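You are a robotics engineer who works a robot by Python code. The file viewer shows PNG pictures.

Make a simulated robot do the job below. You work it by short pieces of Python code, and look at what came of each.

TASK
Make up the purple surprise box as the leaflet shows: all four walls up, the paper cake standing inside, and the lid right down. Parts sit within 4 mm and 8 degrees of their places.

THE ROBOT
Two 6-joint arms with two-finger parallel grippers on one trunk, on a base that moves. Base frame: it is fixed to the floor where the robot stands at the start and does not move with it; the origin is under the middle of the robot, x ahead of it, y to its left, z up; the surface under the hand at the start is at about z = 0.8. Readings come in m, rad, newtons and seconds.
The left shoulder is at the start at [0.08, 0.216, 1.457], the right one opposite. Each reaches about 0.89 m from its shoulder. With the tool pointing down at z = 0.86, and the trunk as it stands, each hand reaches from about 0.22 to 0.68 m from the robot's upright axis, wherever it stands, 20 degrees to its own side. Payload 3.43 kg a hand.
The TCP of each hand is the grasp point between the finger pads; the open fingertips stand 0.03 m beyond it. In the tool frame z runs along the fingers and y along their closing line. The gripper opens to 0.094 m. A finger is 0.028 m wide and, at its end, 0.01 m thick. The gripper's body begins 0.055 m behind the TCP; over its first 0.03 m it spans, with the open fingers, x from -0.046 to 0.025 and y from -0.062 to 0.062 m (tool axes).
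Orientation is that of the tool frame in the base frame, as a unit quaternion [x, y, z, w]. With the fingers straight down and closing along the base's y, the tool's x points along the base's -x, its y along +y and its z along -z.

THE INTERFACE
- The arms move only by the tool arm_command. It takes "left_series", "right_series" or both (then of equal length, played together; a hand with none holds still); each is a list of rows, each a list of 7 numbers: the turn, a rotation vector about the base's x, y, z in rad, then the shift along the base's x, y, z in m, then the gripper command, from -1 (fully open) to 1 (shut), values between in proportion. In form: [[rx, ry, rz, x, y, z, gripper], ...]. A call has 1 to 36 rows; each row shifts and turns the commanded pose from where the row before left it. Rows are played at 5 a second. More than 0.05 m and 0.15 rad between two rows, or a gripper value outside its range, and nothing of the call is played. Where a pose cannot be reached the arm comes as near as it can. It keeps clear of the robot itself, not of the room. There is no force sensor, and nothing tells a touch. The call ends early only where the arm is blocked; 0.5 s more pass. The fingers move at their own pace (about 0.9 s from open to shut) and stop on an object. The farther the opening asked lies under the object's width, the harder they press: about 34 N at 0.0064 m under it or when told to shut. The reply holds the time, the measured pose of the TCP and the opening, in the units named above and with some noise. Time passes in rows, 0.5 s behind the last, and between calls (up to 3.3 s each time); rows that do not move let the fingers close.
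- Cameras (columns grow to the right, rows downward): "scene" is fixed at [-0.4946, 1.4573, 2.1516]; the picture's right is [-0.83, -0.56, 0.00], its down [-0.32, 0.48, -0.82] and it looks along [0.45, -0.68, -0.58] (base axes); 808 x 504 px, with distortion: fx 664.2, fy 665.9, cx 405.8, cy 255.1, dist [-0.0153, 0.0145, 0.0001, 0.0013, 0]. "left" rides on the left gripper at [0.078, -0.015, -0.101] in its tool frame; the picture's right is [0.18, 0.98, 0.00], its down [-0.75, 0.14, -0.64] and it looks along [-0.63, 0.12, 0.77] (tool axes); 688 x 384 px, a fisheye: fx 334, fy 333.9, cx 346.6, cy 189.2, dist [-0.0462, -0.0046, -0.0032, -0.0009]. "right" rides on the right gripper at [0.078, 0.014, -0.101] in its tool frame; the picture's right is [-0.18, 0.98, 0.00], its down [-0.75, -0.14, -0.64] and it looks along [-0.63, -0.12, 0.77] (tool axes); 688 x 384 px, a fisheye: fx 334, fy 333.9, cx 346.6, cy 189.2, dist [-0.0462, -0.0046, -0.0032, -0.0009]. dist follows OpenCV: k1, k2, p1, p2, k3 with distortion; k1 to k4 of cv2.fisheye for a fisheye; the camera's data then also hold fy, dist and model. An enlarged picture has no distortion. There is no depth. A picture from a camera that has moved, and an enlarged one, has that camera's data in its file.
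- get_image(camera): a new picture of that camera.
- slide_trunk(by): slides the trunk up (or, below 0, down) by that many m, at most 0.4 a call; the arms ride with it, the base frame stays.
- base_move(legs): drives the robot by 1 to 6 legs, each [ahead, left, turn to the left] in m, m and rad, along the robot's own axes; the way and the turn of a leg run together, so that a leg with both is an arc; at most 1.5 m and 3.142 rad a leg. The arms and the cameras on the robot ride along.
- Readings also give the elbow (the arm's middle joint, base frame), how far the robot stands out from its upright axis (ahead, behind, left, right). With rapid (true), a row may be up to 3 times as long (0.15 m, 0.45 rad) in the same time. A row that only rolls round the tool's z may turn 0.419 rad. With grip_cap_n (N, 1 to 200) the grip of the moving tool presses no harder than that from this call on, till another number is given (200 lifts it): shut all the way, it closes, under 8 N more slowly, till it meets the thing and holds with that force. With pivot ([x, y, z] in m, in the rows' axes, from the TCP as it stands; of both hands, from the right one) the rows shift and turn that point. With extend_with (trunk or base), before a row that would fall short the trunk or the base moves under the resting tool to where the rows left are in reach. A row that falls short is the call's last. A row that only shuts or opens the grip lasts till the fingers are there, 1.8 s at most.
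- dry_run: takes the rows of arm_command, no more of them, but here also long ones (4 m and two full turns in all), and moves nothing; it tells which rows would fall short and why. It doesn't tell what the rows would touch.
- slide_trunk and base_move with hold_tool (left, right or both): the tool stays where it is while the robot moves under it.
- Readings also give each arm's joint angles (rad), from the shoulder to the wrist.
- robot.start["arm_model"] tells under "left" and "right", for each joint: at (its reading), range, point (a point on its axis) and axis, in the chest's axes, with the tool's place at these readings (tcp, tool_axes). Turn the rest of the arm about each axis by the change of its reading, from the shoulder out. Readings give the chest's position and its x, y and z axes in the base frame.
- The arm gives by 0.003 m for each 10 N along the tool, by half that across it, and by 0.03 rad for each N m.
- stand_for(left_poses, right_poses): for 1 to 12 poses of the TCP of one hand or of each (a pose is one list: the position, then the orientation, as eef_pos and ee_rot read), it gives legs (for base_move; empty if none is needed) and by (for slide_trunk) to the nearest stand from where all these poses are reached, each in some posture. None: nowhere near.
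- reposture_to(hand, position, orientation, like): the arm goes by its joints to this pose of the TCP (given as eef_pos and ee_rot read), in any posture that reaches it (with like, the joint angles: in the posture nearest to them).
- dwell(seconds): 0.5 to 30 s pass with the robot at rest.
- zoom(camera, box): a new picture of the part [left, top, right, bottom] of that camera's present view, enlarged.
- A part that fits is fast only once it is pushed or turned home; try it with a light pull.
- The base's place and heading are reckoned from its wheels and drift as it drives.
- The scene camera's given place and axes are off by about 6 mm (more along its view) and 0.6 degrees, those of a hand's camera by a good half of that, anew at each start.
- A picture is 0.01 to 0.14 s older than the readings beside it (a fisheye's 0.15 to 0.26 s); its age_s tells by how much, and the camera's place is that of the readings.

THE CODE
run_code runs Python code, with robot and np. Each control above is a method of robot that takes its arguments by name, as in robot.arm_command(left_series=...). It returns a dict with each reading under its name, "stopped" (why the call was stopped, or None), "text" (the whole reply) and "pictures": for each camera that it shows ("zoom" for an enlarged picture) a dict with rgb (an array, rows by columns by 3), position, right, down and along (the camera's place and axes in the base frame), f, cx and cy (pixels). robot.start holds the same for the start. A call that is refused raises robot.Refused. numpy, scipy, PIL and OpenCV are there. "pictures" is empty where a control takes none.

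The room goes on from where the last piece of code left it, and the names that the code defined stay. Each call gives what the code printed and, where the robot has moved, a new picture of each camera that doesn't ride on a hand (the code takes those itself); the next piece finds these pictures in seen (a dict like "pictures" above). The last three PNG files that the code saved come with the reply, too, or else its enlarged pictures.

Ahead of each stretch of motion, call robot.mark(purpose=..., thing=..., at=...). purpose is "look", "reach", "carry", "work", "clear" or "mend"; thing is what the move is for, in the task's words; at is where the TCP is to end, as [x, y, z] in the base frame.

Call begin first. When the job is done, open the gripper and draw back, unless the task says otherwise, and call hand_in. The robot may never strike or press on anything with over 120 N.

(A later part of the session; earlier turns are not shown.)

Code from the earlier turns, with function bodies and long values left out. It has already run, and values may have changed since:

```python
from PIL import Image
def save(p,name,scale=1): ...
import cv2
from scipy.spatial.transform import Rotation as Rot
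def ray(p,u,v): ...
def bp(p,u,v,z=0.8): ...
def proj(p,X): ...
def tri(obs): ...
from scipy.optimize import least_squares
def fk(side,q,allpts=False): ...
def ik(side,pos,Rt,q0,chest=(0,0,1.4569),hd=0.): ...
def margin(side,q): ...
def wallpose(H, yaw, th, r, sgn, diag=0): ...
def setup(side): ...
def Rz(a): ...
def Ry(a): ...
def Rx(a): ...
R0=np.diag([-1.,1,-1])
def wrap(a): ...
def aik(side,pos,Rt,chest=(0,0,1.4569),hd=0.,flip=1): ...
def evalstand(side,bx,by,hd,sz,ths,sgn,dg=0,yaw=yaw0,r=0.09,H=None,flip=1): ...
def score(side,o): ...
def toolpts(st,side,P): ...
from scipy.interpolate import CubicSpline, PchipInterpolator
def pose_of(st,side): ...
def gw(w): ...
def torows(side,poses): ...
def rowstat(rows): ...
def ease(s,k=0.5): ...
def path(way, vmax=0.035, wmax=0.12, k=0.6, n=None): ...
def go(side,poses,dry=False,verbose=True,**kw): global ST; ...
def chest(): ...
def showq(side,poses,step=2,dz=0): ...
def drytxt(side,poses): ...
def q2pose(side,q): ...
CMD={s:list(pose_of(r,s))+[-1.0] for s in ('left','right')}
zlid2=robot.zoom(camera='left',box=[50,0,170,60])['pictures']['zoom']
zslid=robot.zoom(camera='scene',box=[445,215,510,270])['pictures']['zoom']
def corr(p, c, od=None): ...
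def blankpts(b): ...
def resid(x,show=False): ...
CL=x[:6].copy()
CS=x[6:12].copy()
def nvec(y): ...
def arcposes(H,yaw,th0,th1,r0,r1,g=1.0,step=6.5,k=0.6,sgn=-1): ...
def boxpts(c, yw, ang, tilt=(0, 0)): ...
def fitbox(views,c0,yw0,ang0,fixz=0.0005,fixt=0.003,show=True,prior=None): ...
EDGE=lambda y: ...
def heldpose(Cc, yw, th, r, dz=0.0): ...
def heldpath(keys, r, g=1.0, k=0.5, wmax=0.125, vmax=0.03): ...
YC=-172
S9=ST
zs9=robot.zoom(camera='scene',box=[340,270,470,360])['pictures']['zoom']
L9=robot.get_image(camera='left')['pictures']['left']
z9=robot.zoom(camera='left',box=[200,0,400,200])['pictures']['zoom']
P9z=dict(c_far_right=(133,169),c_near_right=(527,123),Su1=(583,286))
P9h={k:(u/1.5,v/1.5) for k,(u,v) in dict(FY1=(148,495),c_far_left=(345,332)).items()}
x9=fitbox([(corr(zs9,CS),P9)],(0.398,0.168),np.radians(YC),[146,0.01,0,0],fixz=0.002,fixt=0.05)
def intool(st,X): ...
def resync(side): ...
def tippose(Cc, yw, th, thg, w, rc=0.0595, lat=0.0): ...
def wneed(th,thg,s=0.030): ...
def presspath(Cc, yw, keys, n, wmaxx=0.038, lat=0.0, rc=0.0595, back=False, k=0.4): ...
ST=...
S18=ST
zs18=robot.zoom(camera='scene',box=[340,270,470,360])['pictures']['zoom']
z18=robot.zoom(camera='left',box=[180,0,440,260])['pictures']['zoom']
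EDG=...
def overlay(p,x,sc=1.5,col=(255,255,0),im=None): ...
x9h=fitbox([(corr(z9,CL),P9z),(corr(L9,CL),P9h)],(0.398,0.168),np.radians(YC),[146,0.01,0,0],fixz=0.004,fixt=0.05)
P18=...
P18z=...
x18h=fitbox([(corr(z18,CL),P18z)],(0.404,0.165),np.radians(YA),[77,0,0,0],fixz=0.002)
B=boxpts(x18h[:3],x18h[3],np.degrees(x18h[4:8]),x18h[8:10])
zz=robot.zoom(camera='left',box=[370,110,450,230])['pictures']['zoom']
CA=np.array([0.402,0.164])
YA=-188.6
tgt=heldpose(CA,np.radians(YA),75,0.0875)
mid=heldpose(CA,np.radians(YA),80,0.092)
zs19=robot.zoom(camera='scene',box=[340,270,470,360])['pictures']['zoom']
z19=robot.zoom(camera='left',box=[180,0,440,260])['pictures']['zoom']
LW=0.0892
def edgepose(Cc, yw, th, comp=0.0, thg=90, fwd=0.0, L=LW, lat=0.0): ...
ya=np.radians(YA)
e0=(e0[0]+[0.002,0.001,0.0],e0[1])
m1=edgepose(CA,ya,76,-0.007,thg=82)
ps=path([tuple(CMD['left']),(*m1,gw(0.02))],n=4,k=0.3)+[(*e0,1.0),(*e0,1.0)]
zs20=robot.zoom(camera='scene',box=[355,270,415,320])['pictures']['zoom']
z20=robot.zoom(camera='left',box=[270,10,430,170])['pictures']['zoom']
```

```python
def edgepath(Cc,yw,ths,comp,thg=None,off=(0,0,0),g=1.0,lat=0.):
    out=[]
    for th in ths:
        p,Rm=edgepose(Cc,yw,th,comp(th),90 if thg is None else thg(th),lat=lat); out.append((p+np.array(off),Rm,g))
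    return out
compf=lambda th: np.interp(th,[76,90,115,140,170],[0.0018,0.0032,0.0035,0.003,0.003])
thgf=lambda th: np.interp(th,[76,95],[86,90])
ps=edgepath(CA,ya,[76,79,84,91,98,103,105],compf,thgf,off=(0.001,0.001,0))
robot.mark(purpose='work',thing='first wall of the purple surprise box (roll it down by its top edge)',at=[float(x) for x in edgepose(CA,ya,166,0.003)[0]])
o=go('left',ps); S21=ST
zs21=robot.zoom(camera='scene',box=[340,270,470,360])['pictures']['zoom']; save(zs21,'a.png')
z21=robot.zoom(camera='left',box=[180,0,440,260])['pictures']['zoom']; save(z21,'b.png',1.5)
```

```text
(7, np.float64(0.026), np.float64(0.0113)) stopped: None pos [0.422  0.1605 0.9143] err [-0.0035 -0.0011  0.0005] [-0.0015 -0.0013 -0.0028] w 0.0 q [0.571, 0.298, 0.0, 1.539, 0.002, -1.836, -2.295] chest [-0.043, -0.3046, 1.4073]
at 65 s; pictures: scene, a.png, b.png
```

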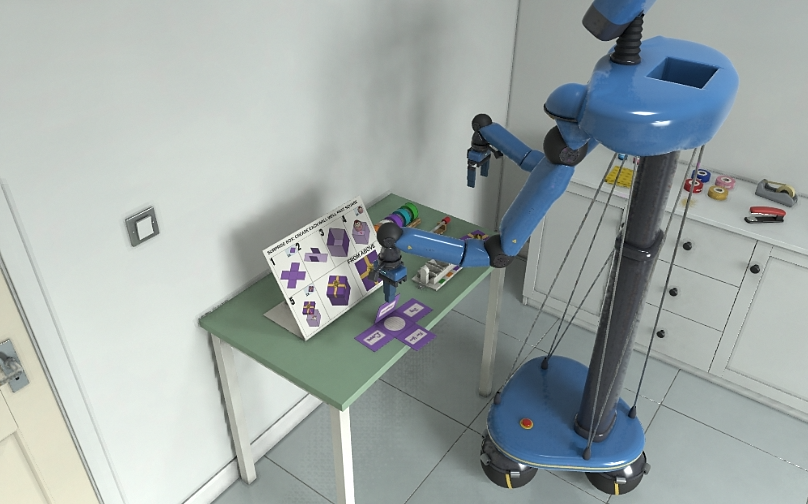

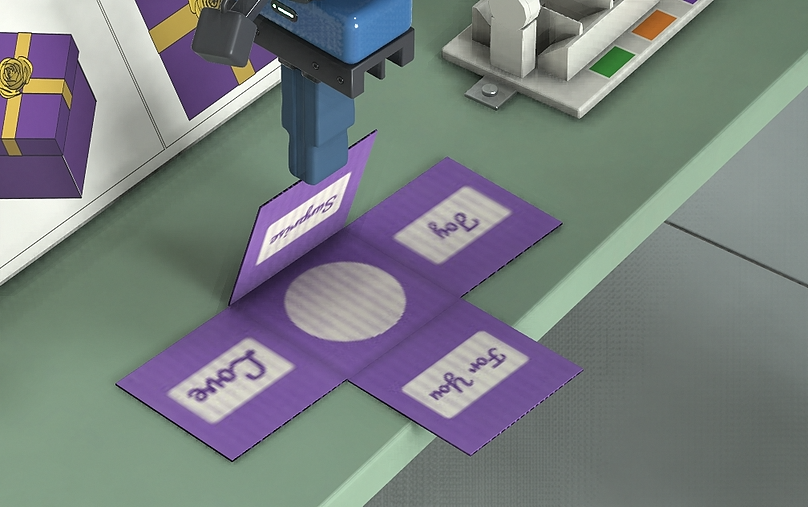

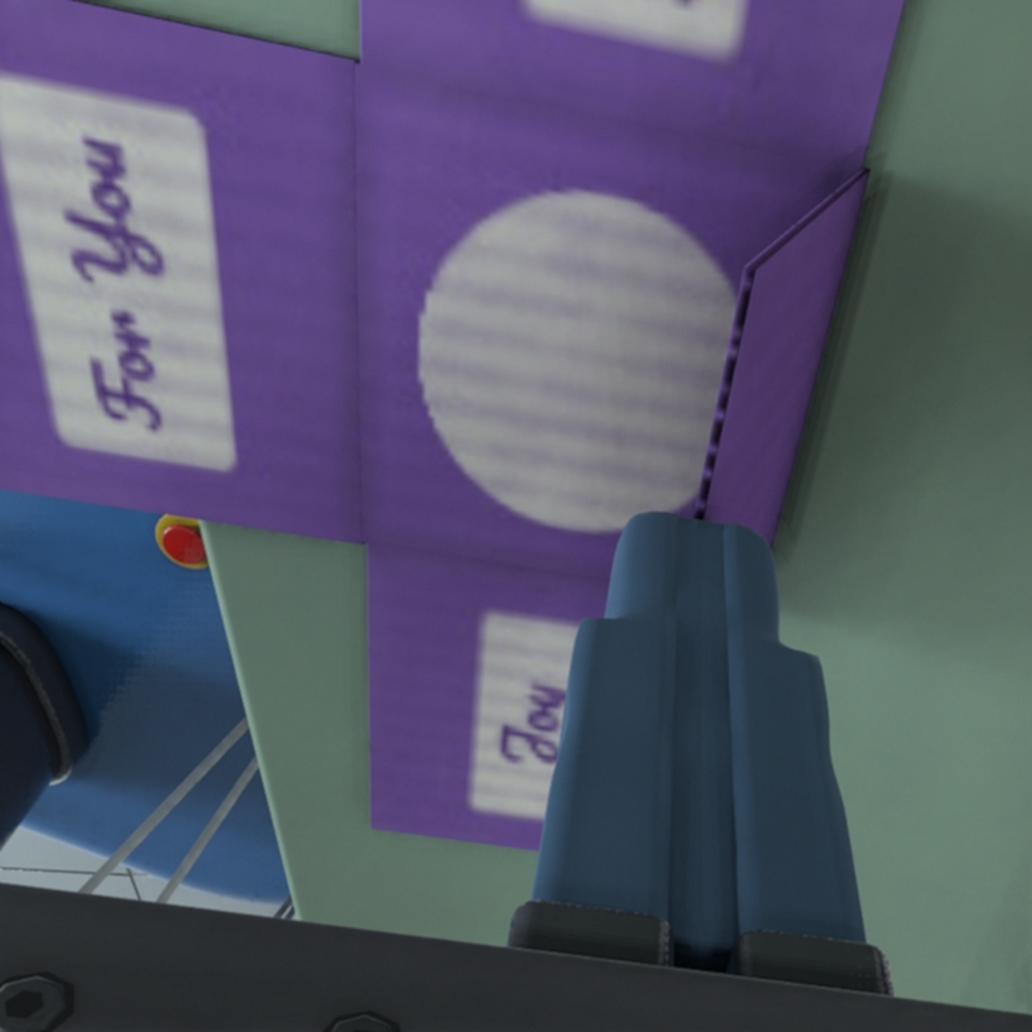

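```python
ps=edgepath(CA,ya,[109,116,124,131,137,140],compf,off=(0.001,0.001,0))
o=go('left',ps); S22=ST
z22=robot.zoom(camera='left',box=[180,0,500,260])['pictures']['zoom']; save(z22,'c.png',1.3)
ez=o['left_eef_pos'][2]-CMD['left'][0][2]
if ez<0.003:
    ps=edgepath(CA,ya,[144,151,158,163,165],compf,off=(0.001,0.001,0))
    o=go('left',ps)
S23=ST
zs23=robot.zoom(camera='scene',box=[340,270,470,360])['pictures']['zoom']; save(zs23,'a.png')
z23=robot.zoom(camera='left',box=[230,0,550,260])['pictures']['zoom']; save(z23,'b.png',1.5)
```

```text
(6, np.float64(0.0), np.float64(0.0119)) stopped: None pos [0.3836 0.1665 0.8917] err [ 0.0014 -0.0016  0.005 ] [-0.0008 -0.0113 -0.0028] w 0.0 q [0.639, 0.208, 0.0, 1.593, 0.009, -1.794, -2.36] chest [-0.0434, -0.3043, 1.4066]
at 66 s; pictures: scene, c.png, a.png, b.png
```

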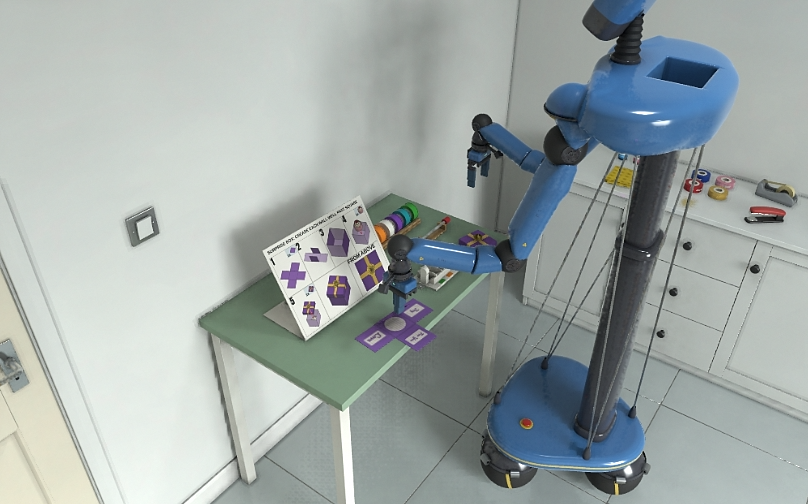

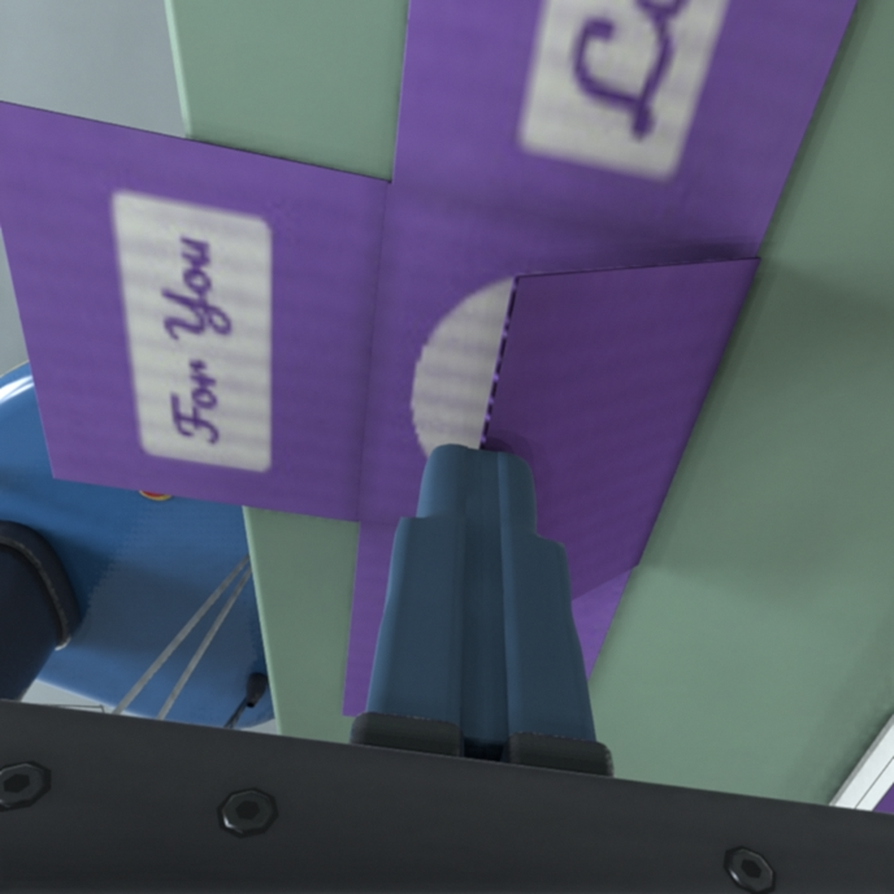

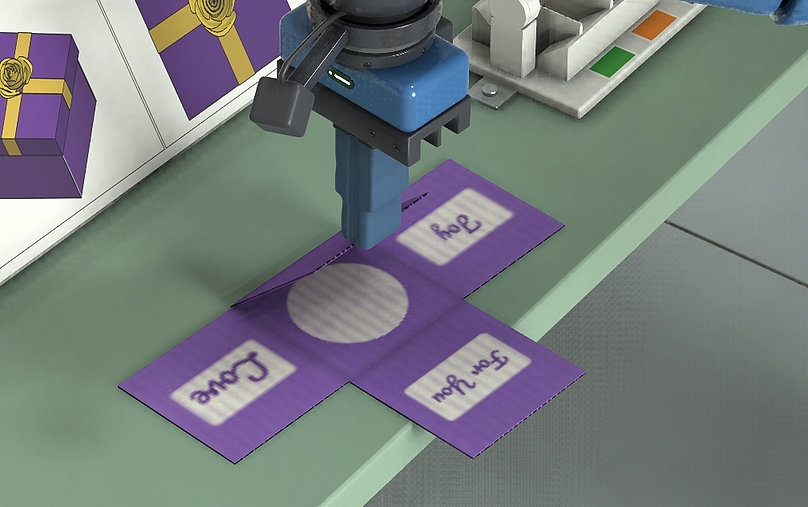

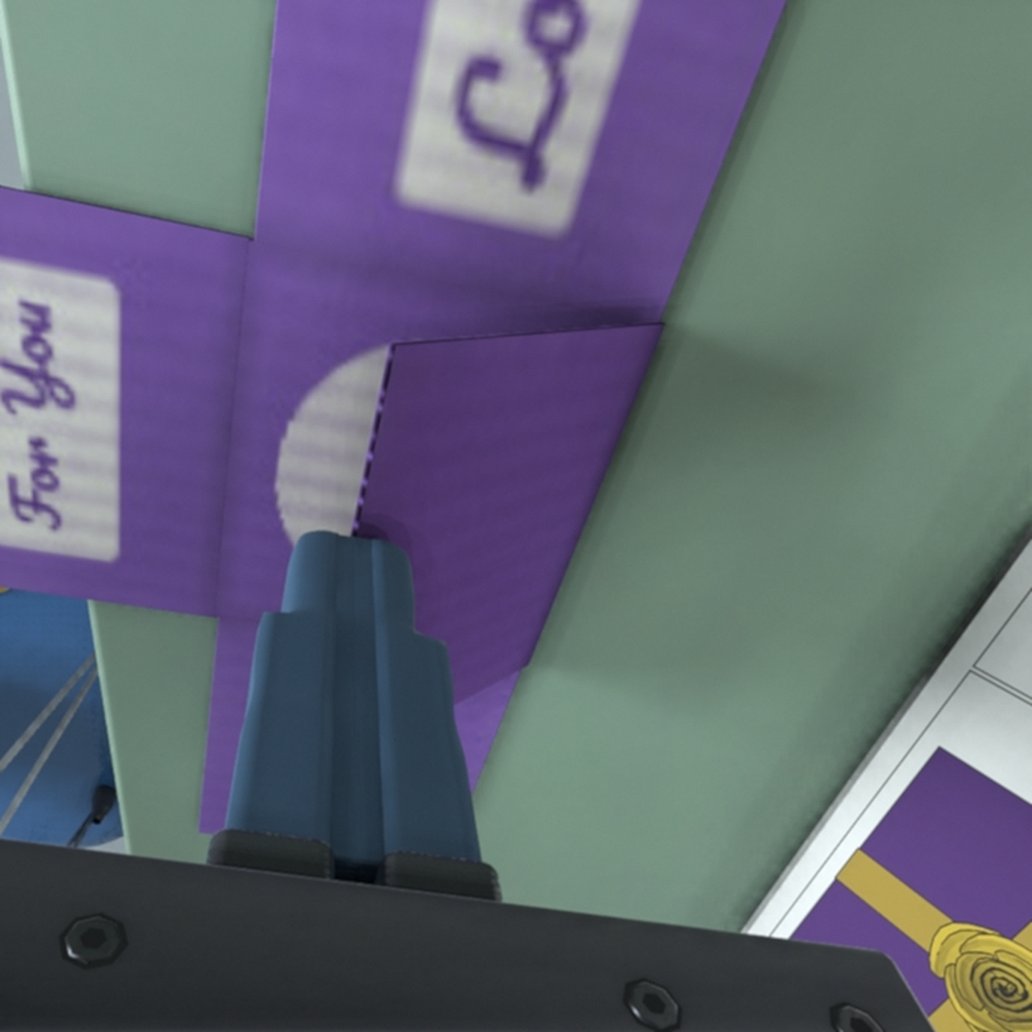

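```python
P23=dict(Lo2=(118,386),Lo1=(235,463),c_far_right=(350,382),FY2=(474,458),FY1=(586,373),c_far_left=(464,298),Jo2=(565,226),Jo1=(450,159),c_near_right=(231,307),Su1=(316,274),Su2=(429,193))
x23=fitbox([(corr(zs23,CS),P23)],CA,ya,[137,0,0,0])
CA=x23[:2]+[-0.0022,0.0005]; ya=x23[3]
compb=lambda th: np.interp(th,[76,84,95,115,140],[-0.003,0.0,0.0015,0.0025,0.002])
ps=edgepath(CA,ya,[134,127,118,108,98,89,83,80],compb,off=(0.001,0.001,0))
robot.mark(purpose='clear',thing='first wall of the purple surprise box',at=[float(x) for x in ps[-1][0]])
ps.append((ps[-1][0]+[0,0,0.008],ps[-1][1],1.0))
o=go('left',ps); S24=ST
zs24=robot.zoom(camera='scene',box=[340,270,470,360])['pictures']['zoom']; save(zs24,'a.png')
z24=robot.zoom(camera='left',box=[90,0,440,260])['pictures']['zoom']; save(z24,'b.png',1.5)
zslid2=robot.zoom(camera='scene',box=[450,220,505,265])['pictures']['zoom']; save(zslid2,'c.png')
```

```text
{'Lo2': ((-1.1), (0.4)), 'Lo1': ((-0.1), (0.9)), 'c_far_right': ((-0.6), (-0.8)), 'FY2': ((-0.3), (0.8)), 'FY1': ((0.4), (-0.4)), 'c_far_left': ((-1.1), (1.1)), 'Jo2': ((0.8), (-1.2)), 'Jo1': ((-0.8), (-0.5)), 'c_near_right': ((0.8), (0.6)), 'Su1': ((-0.3), (-1.1)), 'Su2': ((2.3), (-0.1))}
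centre [0.4016 0.1638 0.801 ] yaw -188.59 walls Su FY Jo Lo [136.1   0.   -0.1   0.1] tilt [-0.06 -0.03]
(9, np.float64(0.0), np.float64(0.0152)) stopped: None pos [0.4576 0.1551 0.9284] err [-0.0029 -0.0012  0.0002] [-0.003  -0.0026 -0.0014] w 0.0 q [0.522, 0.38, 0.0, 1.457, 0.002, -1.838, -2.244] chest [-0.0434, -0.3015, 1.4069]
at 69 s; pictures: scene, a.png, b.png, c.png
```

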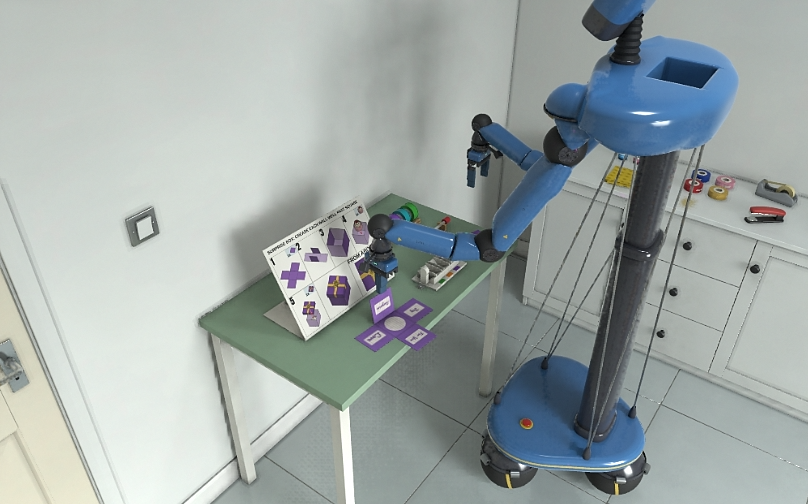

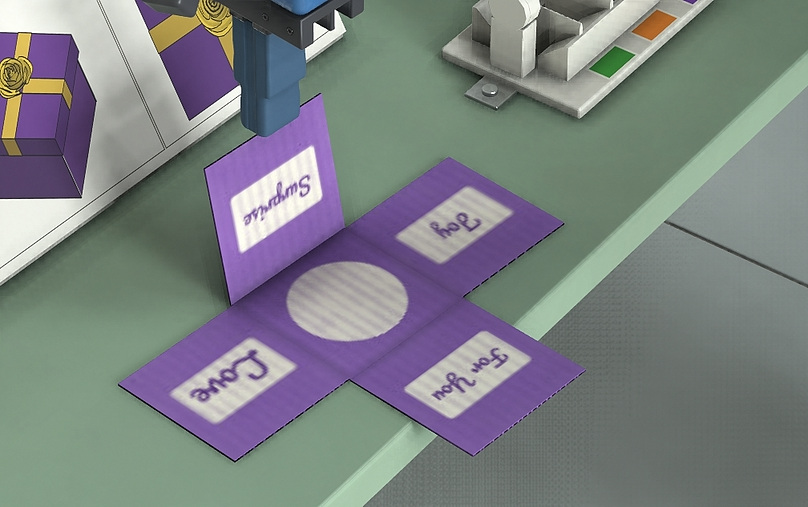

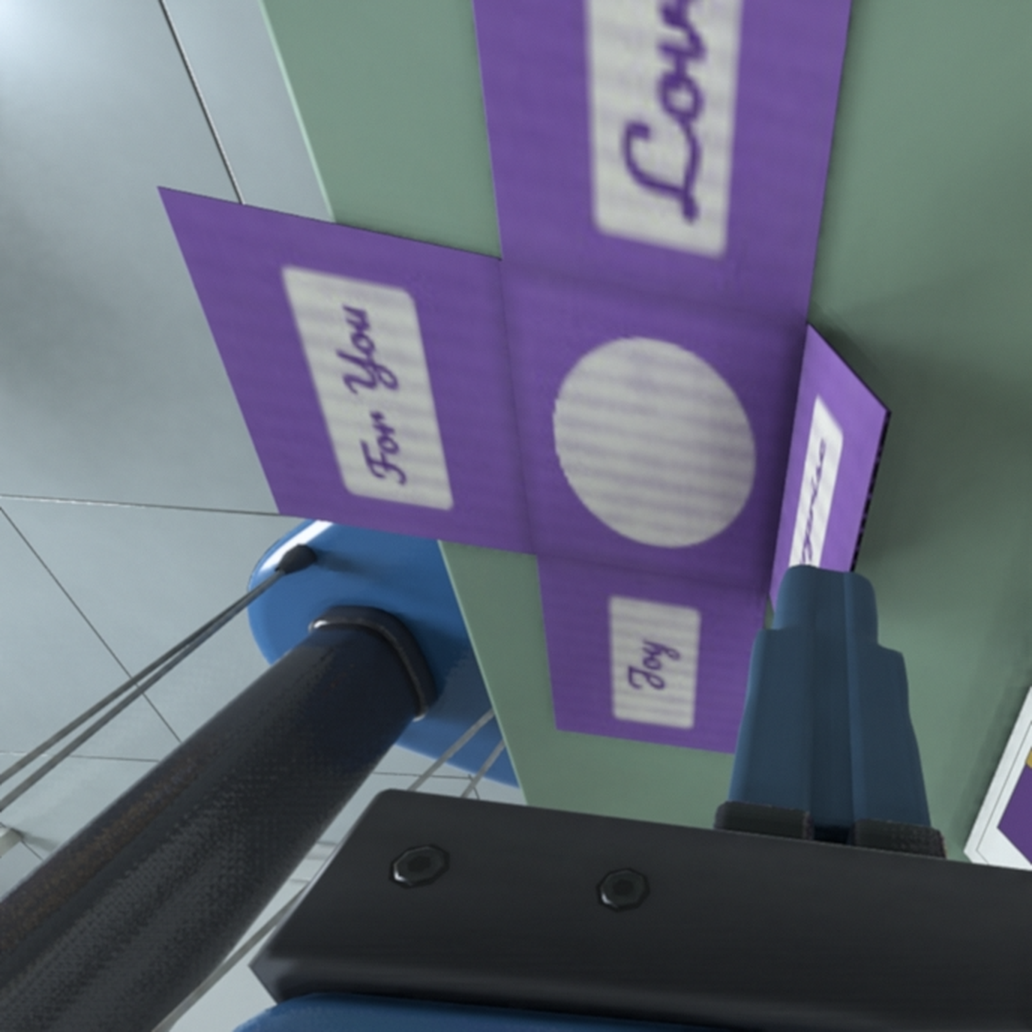

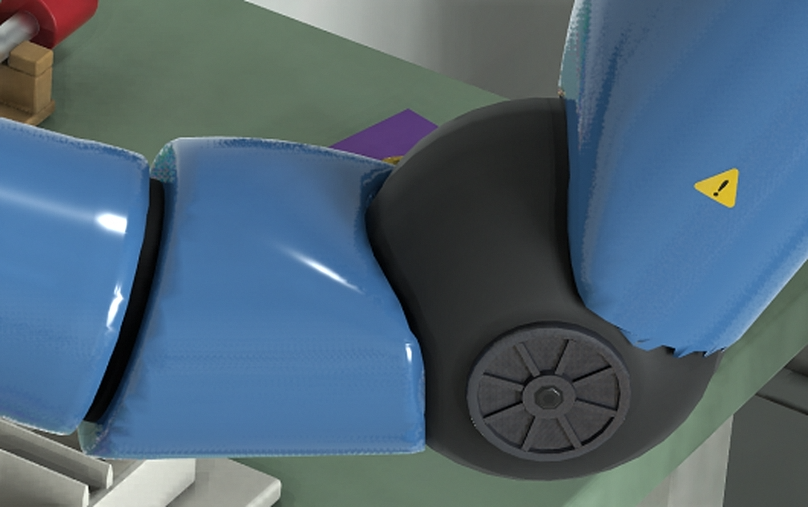

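```python
P24=dict(Lo2=(118,385),Lo1=(235,461),c_far_right=(350,380),FY2=(473,456),FY1=(586,371),c_far_left=(464,296),Jo2=(564,224),Jo1=(449,157),c_near_right=(231,306),Su1=(204,168),Su2=(321,93),c_near_left=(345,227))
P24z={k:(u/1.5,v/1.5) for k,(u,v) in dict(c_far_right=(501,259),c_near_right=(808,322),Su1=(885,411),c_near_left=(767,595),c_far_left=(536,555),Jo2=(556,729),FY2=(158,186),FY1=(279,513)).items()}
x24s=fitbox([(corr(zs24,CS),P24)],CA,ya,[77,0,0,0])
x24h=fitbox([(corr(z24,CL),P24z)],CA,ya,[77,0,0,0],fixz=0.002)
pS=corr(zslid,CS)
b1,b2=bp(pS,229,267,0.8),bp(pS,402,376,0.8); print(b1,b2,np.linalg.norm(b1-b2))
for h in (0.018,0.02,0.022,0.025,0.028,0.03): print(h,proj(pS,[b1+[0,0,h],b2+[0,0,h]]).ravel())
t=[bp(pS,u,v,0.8275) for u,v in [(232,220),(406,327),(363,156)]]; print(t,np.linalg.norm(t[0]-t[1]),np.linalg.norm(t[0]-t[2]))
save(zlid2,'a.png')
```

```text
{'Lo2': ((-1.1), (-0.2)), 'Lo1': ((0.0), (1.1)), 'c_far_right': ((-0.6), (-0.7)), 'FY2': ((0.7), (0.7)), 'FY1': ((0.2), (-0.5)), 'c_far_left': ((-1.4), (1.2)), 'Jo2': ((1.2), (-1.1)), 'Jo1': ((-0.4), (-0.2)), 'c_near_right': ((0.6), (-0.1)), 'Su1': ((0.4), (-0.1)), 'Su2': ((0.0), (-1.1)), 'c_near_left': ((0.3), (0.7))}
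centre [0.4026 0.1627 0.801 ] yaw -188.51 walls Su FY Jo Lo [78.2  0.  -0.1  0.1] tilt [-0.06 -0.03]
{'c_far_right': ((-0.0), (-0.6)), 'c_near_right': ((-0.6), (0.6)), 'Su1': ((-0.1), (0.4)), 'c_near_left': ((1.0), (-1.2)), 'c_far_left': ((-0.6), (0.0)), 'Jo2': ((-0.5), (0.3)), 'FY2': ((0.0), (-0.2)), 'FY1': ((0.9), (0.3))}
centre [0.3996 0.1624 0.8022] yaw -188.7 walls Su FY Jo Lo [78.6  0.1 -0.   0. ] tilt [ 0.03 -0.01]
[ 0.4611 -0.3327  0.8   ] [ 0.3684 -0.305   0.8   ] 0.09675538047818547
0.018 [231.4132 229.0079 405.2327 337.5024]
0.02 [231.6826 224.7665 405.5937 333.204 ]
0.022 [231.9523 220.5211 405.955  328.9015]
0.025 [232.3572 214.1455 406.4976 322.4399]
0.028 [232.7628 207.7608 407.041  315.9688]
0.03 [233.0335 203.4992 407.4037 311.6495]
[array([ 0.4574, -0.3256,  0.8275]), array([ 0.3655, -0.2989,  0.8275]), array([ 0.4374, -0.3951,  0.8275])] 0.09571163148934968 0.07225892025433343
at 69 s; pictures: a.png
```

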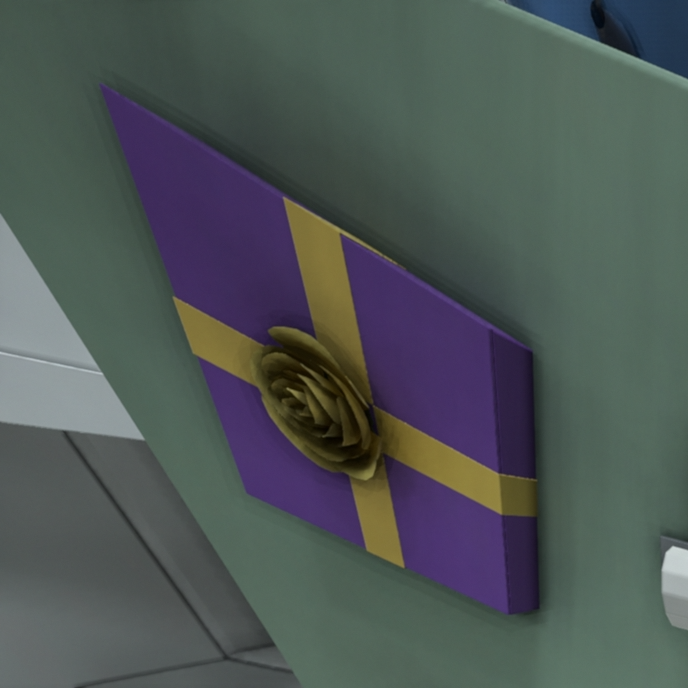

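```python
def jpath(side,qs,gs,wmax=0.135,vmax=0.04,k=0.5):
    c,hd=chest(); Q=np.array(qs,float)
    def pose(q):
        p,Rm=fk0(side,q); return c+Rz(hd)@p,Rz(hd)@Rm
    sp0=PchipInterpolator(np.r_[0,np.cumsum(np.linalg.norm(np.diff(Q,axis=0),axis=1))],np.c_[Q,gs]); u=np.linspace(0,sp0.x[-1],200); V=sp0(u); PP=[pose(v[:7]) for v in V]
    d=np.r_[0,np.cumsum([max(np.linalg.norm(b[0]-a[0])/vmax,Rot.from_matrix(b[1]@a[1].T).magnitude()/wmax) for a,b in zip(PP[:-1],PP[1:])])]
    n=int(np.ceil(d[-1]+2)); out=[]
    # trapezoid pace
    wts=np.ones(n); wts[0]=wts[-1]=0.35; wts[1]=wts[-2]=0.75; s=np.cumsum(wts)/wts.sum()*d[-1]
    for x in s:
        v=sp0(np.interp(x,d,u)); out.append((*pose(v[:7]),float(v[7])))
    return out
def fk0(side,q):
    sg=1 if side=='left' else -1
    A=Rz(sg*q[0]); e=A@Ry(-q[1])@np.array([0.0371,0,-0.3624]); Bm=A@Ry(-(q[1]+q[3])); w=e+Bm@np.array([-0.037,0,-0.3176])
    Rt=Bm@Rz(sg*q[4])@Ry(-q[5])@Rz(sg*q[6])@R0
    return np.array([0.0796,sg*0.2156,0.0002])+w+0.205*Rt[:,2],Rt
def qof(side,P):
    c,hd=chest(); return aik(side,P[0],P[1],c,hd)[0]
def to_flap(Cc,yw,r,first_up=0.0,th_mid=58,r_mid=0.165):
    Hh=np.array([Cc[0],Cc[1],0.8007])-0.045*nvec(yw)
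    q0=qof('left',CMD['left'])
    qm=qof('left',wallpose(Hh,yw,np.radians(th_mid),r_mid,-1)); q1=qof('left',wallpose(Hh,yw,np.radians(22),0.158,-1)); q2=qof('left',wallpose(Hh,yw,np.radians(4),0.138,-1))
    qm[6]=q0[6]+0.6*(q1[6]-q0[6]); 
    qs=[q0,qm,q1,q2]; gs=[CMD['left'][2],gw(0.04),gw(0.04),gw(0.04)]
    if first_up>0:
        qu=qof('left',(CMD['left'][0]+[-0.004,0,first_up],CMD['left'][1])); qs.insert(1,qu); gs.insert(1,CMD['left'][2])
    ps=jpath('left',qs,gs)
    ps+=[(*wallpose(Hh,yw,np.radians(a),rr,-1),gw(w)) for a,rr,w in [(1.5,0.126,0.04),(0.3,r+0.016,0.032),(0,r+0.005,0.024),(0,r,0.016)]]
    return ps
CC=np.array([0.4003,0.1626]); yc=np.radians(-8.6); RC=0.096
ps=to_flap(CC,yc,RC); print(rowstat(torows('left',ps))); showq('left',ps,3); print(drytxt('left',ps[:36]))
```

```text
(34, np.float64(0.133), np.float64(0.022))
[0.4547 0.1595 0.929 ] tip [0.4552 0.1595 0.899 ] [ 0.5324  0.3724  0.      1.4743  0.0096 -1.8311 -2.209 ] 0.554
[0.4033 0.1756 0.9322] tip [0.4075 0.1754 0.9025] [ 0.6593  0.225   0.      1.6919  0.0955 -1.8073 -1.9669] 0.507
[0.3471 0.1776 0.9311] tip [0.3547 0.1766 0.902 ] [ 0.8033  0.0773  0.      1.8646  0.2091 -1.7814 -1.6969] 0.466
[0.3034 0.1728 0.9302] tip [0.3141 0.1709 0.9023] [ 0.9485 -0.036   0.      1.9684  0.3391 -1.7566 -1.4296] 0.44
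[0.2761 0.1757 0.9354] tip [0.2903 0.1732 0.9091] [ 1.0944 -0.0974  0.      2.0127  0.4831 -1.7331 -1.1663] 0.428
[0.259  0.1936 0.9425] tip [0.2768 0.1911 0.9185] [ 1.2399 -0.1031  0.      1.9905  0.6364 -1.7112 -0.9084] 0.434
[0.2404 0.2048 0.9288] tip [0.2612 0.2016 0.9074] [ 1.3716 -0.1015  0.      1.8895  0.7819 -1.6925 -0.6772] 0.46
[0.223  0.2088 0.9065] tip [0.2466 0.2051 0.8884] [ 1.4897 -0.0989  0.      1.7465  0.9262 -1.6763 -0.473 ] 0.495
[0.2106 0.2022 0.877 ] tip [0.237  0.1983 0.8633] [ 1.588  -0.0943  0.      1.553   1.0796 -1.6635 -0.3103] 0.538
[0.2179 0.1839 0.8248] tip [0.247  0.1792 0.8194] [ 1.6264  0.0089  0.      1.0663  1.3089 -1.6715 -0.4344] 0.624
[0.2313 0.1882 0.804 ] tip [0.2609 0.1837 0.8032] [ 1.5934  0.1857  0.      0.6113  1.4299 -1.6765 -0.7835] 0.671
[0.2609 0.1837 0.8007] tip [0.2905 0.1792 0.8007] [ 1.4954  0.224   0.      0.5063  1.5141 -1.6215 -0.842 ] 0.677
[0.2609 0.1837 0.8007] tip [0.2905 0.1792 0.8007] [ 1.4954  0.224   0.      0.5063  1.5141 -1.6215 -0.842 ] 0.677
every row is in reach
at 69 s; pictures: scene
```

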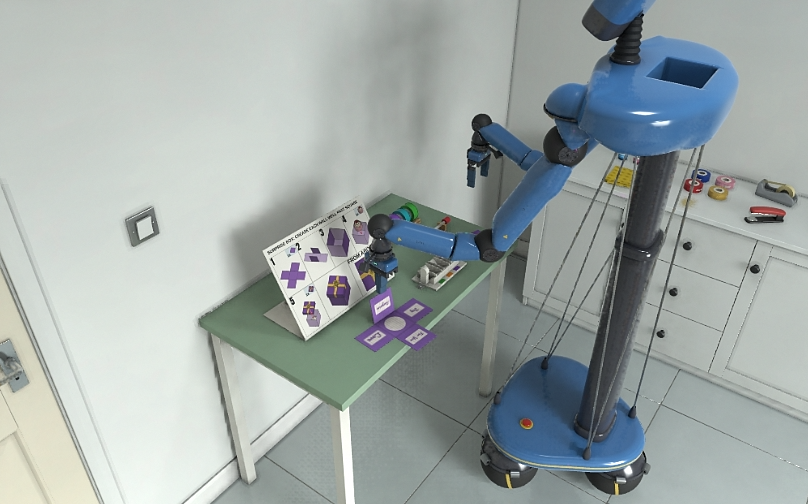

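```python
robot.mark(purpose='reach',thing='second wall of the purple surprise box',at=[float(x) for x in ps[-1][0]])
ps.append((ps[-1][0],ps[-1][1],1.0))
o=go('left',ps); S25=ST
zs25=robot.zoom(camera='scene',box=[340,270,470,360])['pictures']['zoom']; save(zs25,'a.png')
z25=robot.zoom(camera='left',box=[270,0,430,160])['pictures']['zoom']; save(z25,'b.png',1.2)
zslid2=robot.zoom(camera='scene',box=[450,220,505,265])['pictures']['zoom']; save(zslid2,'c.png',1.3)
```

```text
(35, np.float64(0.133), np.float64(0.022)) stopped: None pos [0.258  0.1815 0.8008] err [-0.0029 -0.0022  0.0001] [0.0001 0.002  0.0019] w 0.0005 q [1.506, 0.218, 0.0, 0.518, 1.506, -1.628, -0.836] chest [-0.0434, -0.3014, 1.4069]
at 76 s; pictures: scene, a.png, b.png, c.png
```

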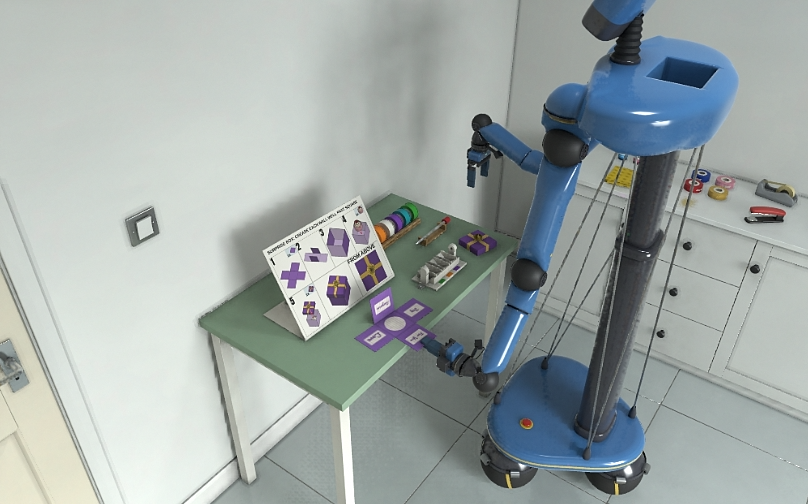

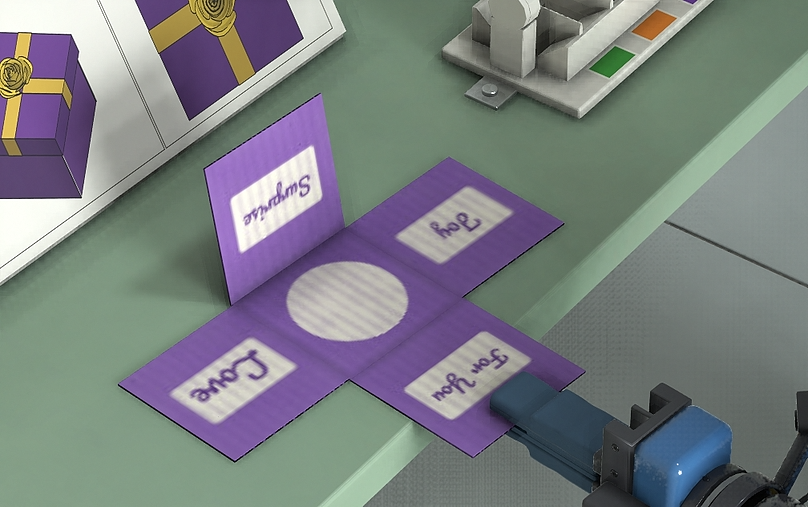

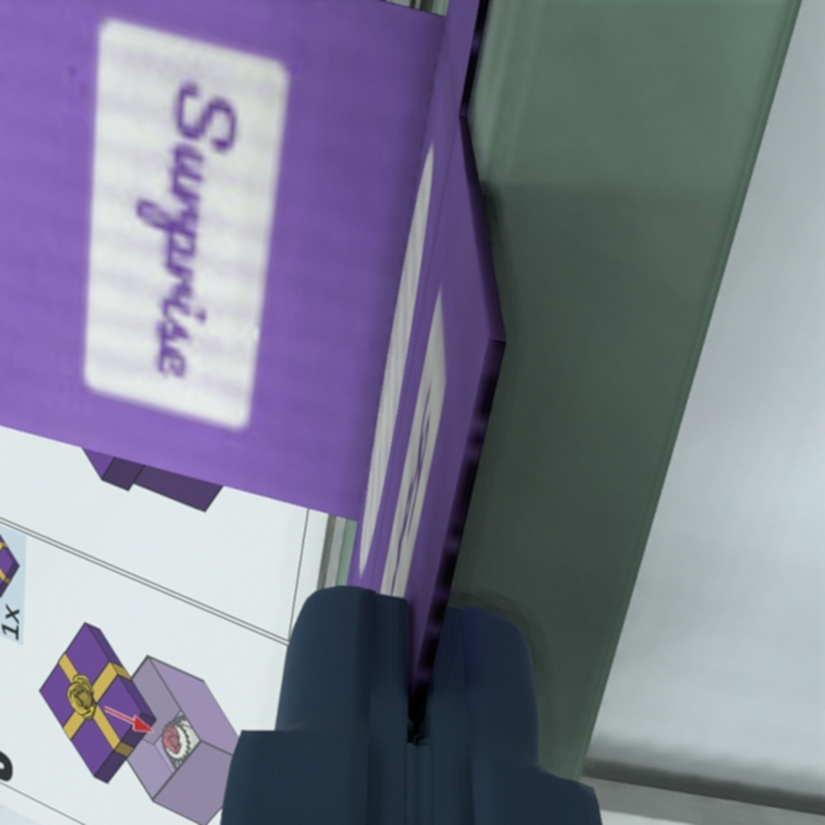

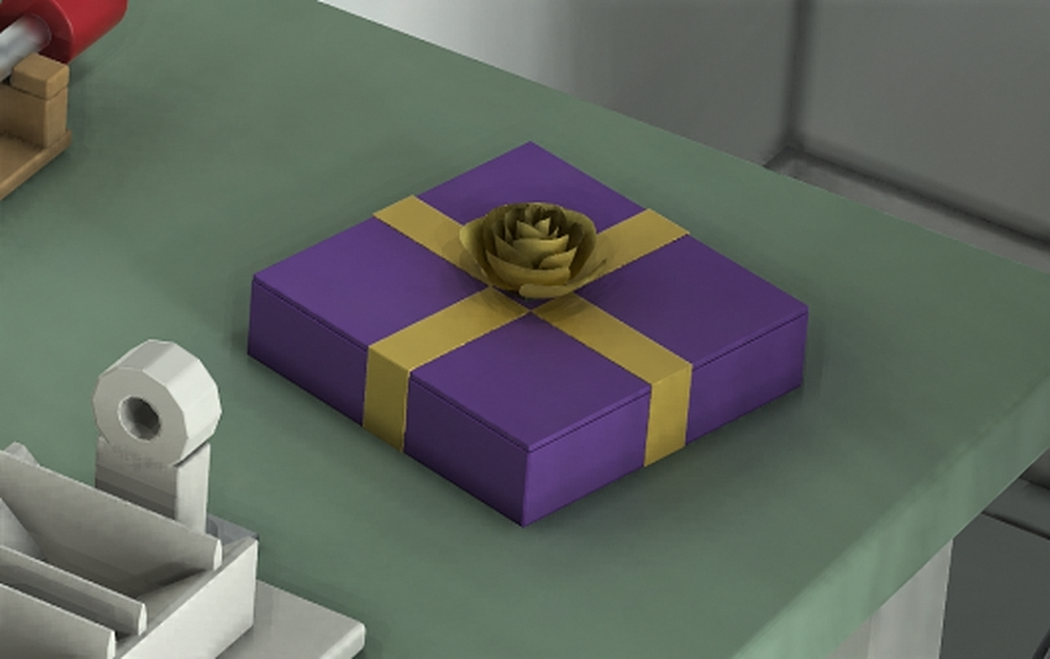

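```python
RC=0.0985
def graspdepth(p,st,top,hinge,Lw=0.0887):
    # wall's near-side edge: two pixels, same tool x, length Lw, tool y ~ -0.00075
    P,Rm=pose_of(st,'left')
    def f(v): return (proj(p,[P+Rm@[v[0],-0.00075,v[1]-Lw],P+Rm@[v[0],v[2],v[1]]])-np.array([top,hinge])).ravel()
    s=least_squares(f,[0.045,0.095,0.0],x_scale=0.001); return s.x,s.fun
print(graspdepth(corr(z25,CL),S25,(490/1.2,338/1.2),(460/1.2,114/1.2)))
C2=np.array([0.403,0.168]); Y2=-98.6
keys=[(*CC,-8.6,0,0),(*CC,-8.6,45,0.0005),(0.399,0.166,-12,88,0.001),(0.401,0.168,-60,92,0.001),(*C2,Y2,100,0.0008),(*C2,Y2,130,0.0005)]
sw=heldpath(keys,RC,k=0.25,wmax=0.135); print(rowstat(torows('left',sw))); showq('left',sw,3)
more=[(*heldpose(C2,np.radians(Y2),t,RC,0.0005),1.0) for t in (135,140)]
print(drytxt('left',(sw+more)[-36:] if len(sw)<35 else sw[::2]+more))
```

```text
(array([ 0.0402,  0.1113, -0.0016]), array([ 5.3536, -3.0727, -1.2306,  5.9272]))
(35, np.float64(0.145), np.float64(0.0135))
[0.2587 0.184  0.8085] tip [0.2883 0.1795 0.8062] [ 1.5007  0.1041  0.      0.7988  1.4583 -1.5853 -0.6719] 0.656
[0.264  0.1832 0.8338] tip [0.292  0.179  0.8238] [ 1.446  -0.0663  0.      1.2973  1.2403 -1.4829 -0.3297] 0.587
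[0.2772 0.1812 0.8593] tip [0.3012 0.1776 0.8416] [ 1.309  -0.1342  0.      1.624   0.9432 -1.4339 -0.0003] 0.523
[0.3006 0.1783 0.8826] tip [0.3174 0.1757 0.8578] [ 1.0798 -0.1032  0.      1.8177  0.5642 -1.5041  0.359 ] 0.478
[0.3359 0.1761 0.8982] tip [0.3417 0.175  0.8688] [ 0.8008  0.0595  0.      1.7893  0.1669 -1.7347  0.6283] 0.485
[0.353  0.1773 0.9002] tip [0.3537 0.1771 0.8702] [ 0.7005  0.1571  0.      1.6872  0.0194 -1.8304  0.639 ] 0.509
[0.3618 0.1907 0.9002] tip [0.3617 0.1908 0.8702] [ 0.7003  0.2076  0.      1.6205 -0.0043 -1.8295  0.3168] 0.523
[0.3771 0.203  0.9002] tip [0.3766 0.2037 0.8702] [ 0.6885  0.2598  0.      1.5483 -0.0282 -1.8054 -0.101 ] 0.539
[0.3943 0.2052 0.8999] tip [0.3938 0.2073 0.87  ] [ 0.6523  0.2841  0.      1.5117 -0.0652 -1.7643 -0.4643] 0.547
[0.4066 0.199  0.8991] tip [0.4071 0.2032 0.8694] [ 0.608   0.263   0.      1.5342 -0.1054 -1.7028 -0.7475] 0.542
[0.4055 0.1844 0.8957] tip [0.4068 0.1929 0.867 ] [ 0.5292  0.1769  0.      1.6198 -0.2266 -1.6082 -0.7105] 0.524
[0.4015 0.1581 0.8829] tip [0.404  0.1747 0.8581] [ 0.3573  0.0423  0.      1.6644 -0.5168 -1.413  -0.5027] 0.514
[0.4003 0.1499 0.8767] tip [0.4031 0.169  0.8537] [ 0.2954  0.0102  0.      1.6409 -0.6356 -1.3538 -0.4012] 0.519
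every row is in reach
at 76 s; pictures: scene
```

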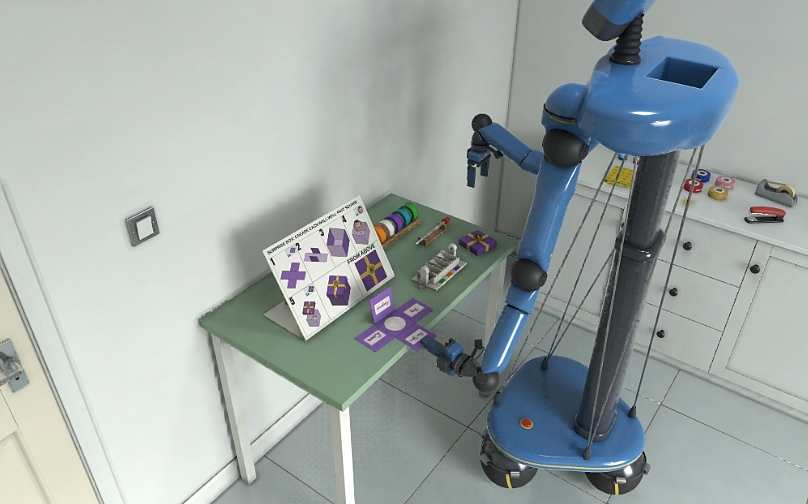

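```python
def raytool(p,st,u,v,axis,val):
    o,d=ray(p,u,v); P,Rm=pose_of(st,'left'); o=Rm.T@(o-P); d=Rm.T@d; return o+d*(val-o[axis])/d[axis]
pz=corr(z25,CL)
a,b=raytool(pz,S25,490/1.2,338/1.2,0,0.0431),raytool(pz,S25,460/1.2,114/1.2,0,0.0431); print(a,b)
assert abs(a[2]+0.0887-RC)<0.004
robot.mark(purpose='work',thing='second wall of the purple surprise box (fold up, turn the blank, crease well past square)',at=[float(x) for x in more[-1][0]])
o=go('left',sw); S26=ST
zs26=robot.zoom(camera='scene',box=[340,270,470,360])['pictures']['zoom']; save(zs26,'a.png')
L26=robot.get_image(camera='left')['pictures']['left']; save(L26,'l.png',1.5)
```

```text
[ 0.0431 -0.0024  0.011 ] [ 0.0431 -0.0023  0.0981]
(35, np.float64(0.145), np.float64(0.0135)) stopped: None pos [0.3996 0.1472 0.8777] err [-0.0007 -0.0027  0.001 ] [ 0.0088 -0.0008 -0.0077] w 0.0005 q [0.291, 0.0, 0.0, 1.651, -0.642, -1.349, -0.403] chest [-0.0437, -0.3018, 1.407]
at 84 s; pictures: scene, a.png, l.png
```

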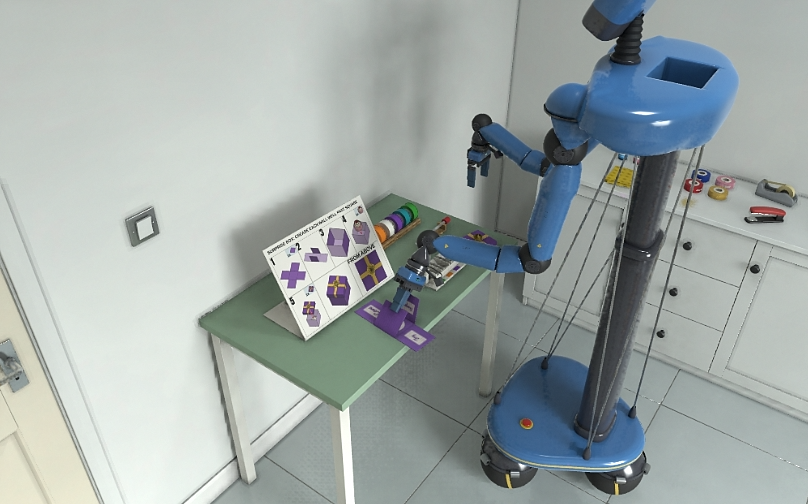

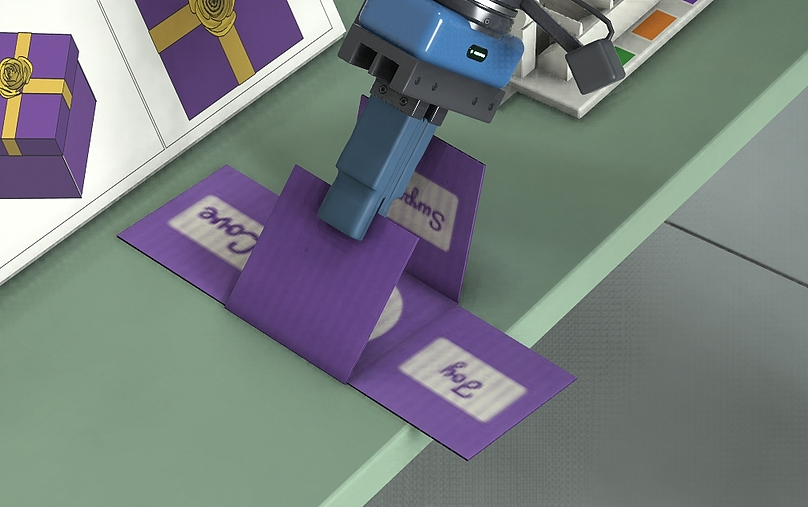

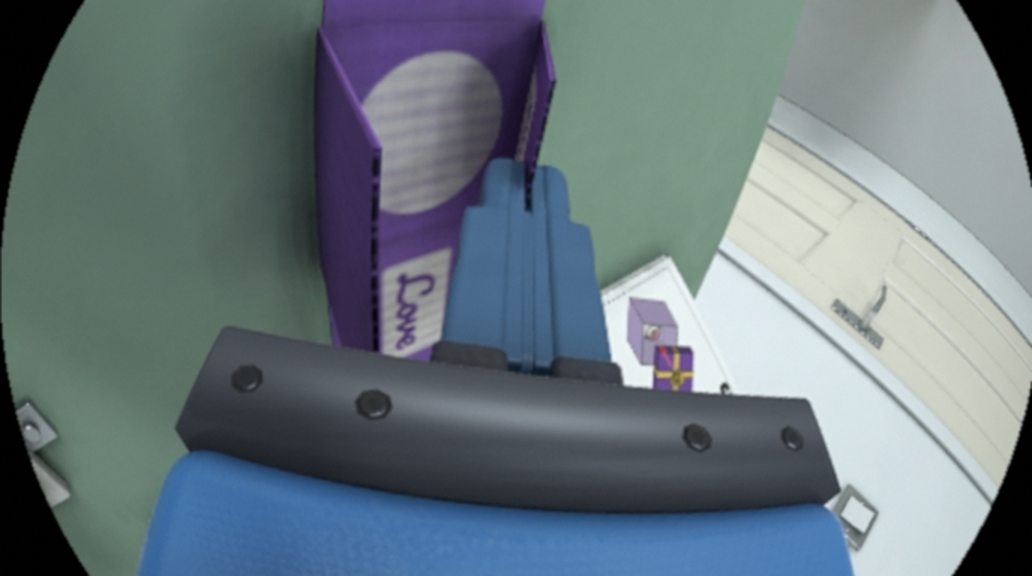

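```python
more=[(*heldpose(C2,np.radians(Y2),t,RC,0.0005),1.0) for t in (134,138,140)]
o=go('left',more); S27=ST
zs27=robot.zoom(camera='scene',box=[340,270,470,360])['pictures']['zoom']; save(zs27,'a.png')
z27=robot.zoom(camera='left',box=[180,0,440,260])['pictures']['zoom']; save(z27,'b.png',1.5)
```

```text
(3, np.float64(0.07), np.float64(0.0069)) stopped: None pos [0.3968 0.1359 0.8697] err [-0.0016 -0.002   0.0052] [ 0.0081  0.0015 -0.0013] w 0.0004 q [0.194, -0.024, 0.0, 1.571, -0.853, -1.293, -0.209] chest [-0.0452, -0.3041, 1.4073]
at 85 s; pictures: scene, a.png, b.png
```

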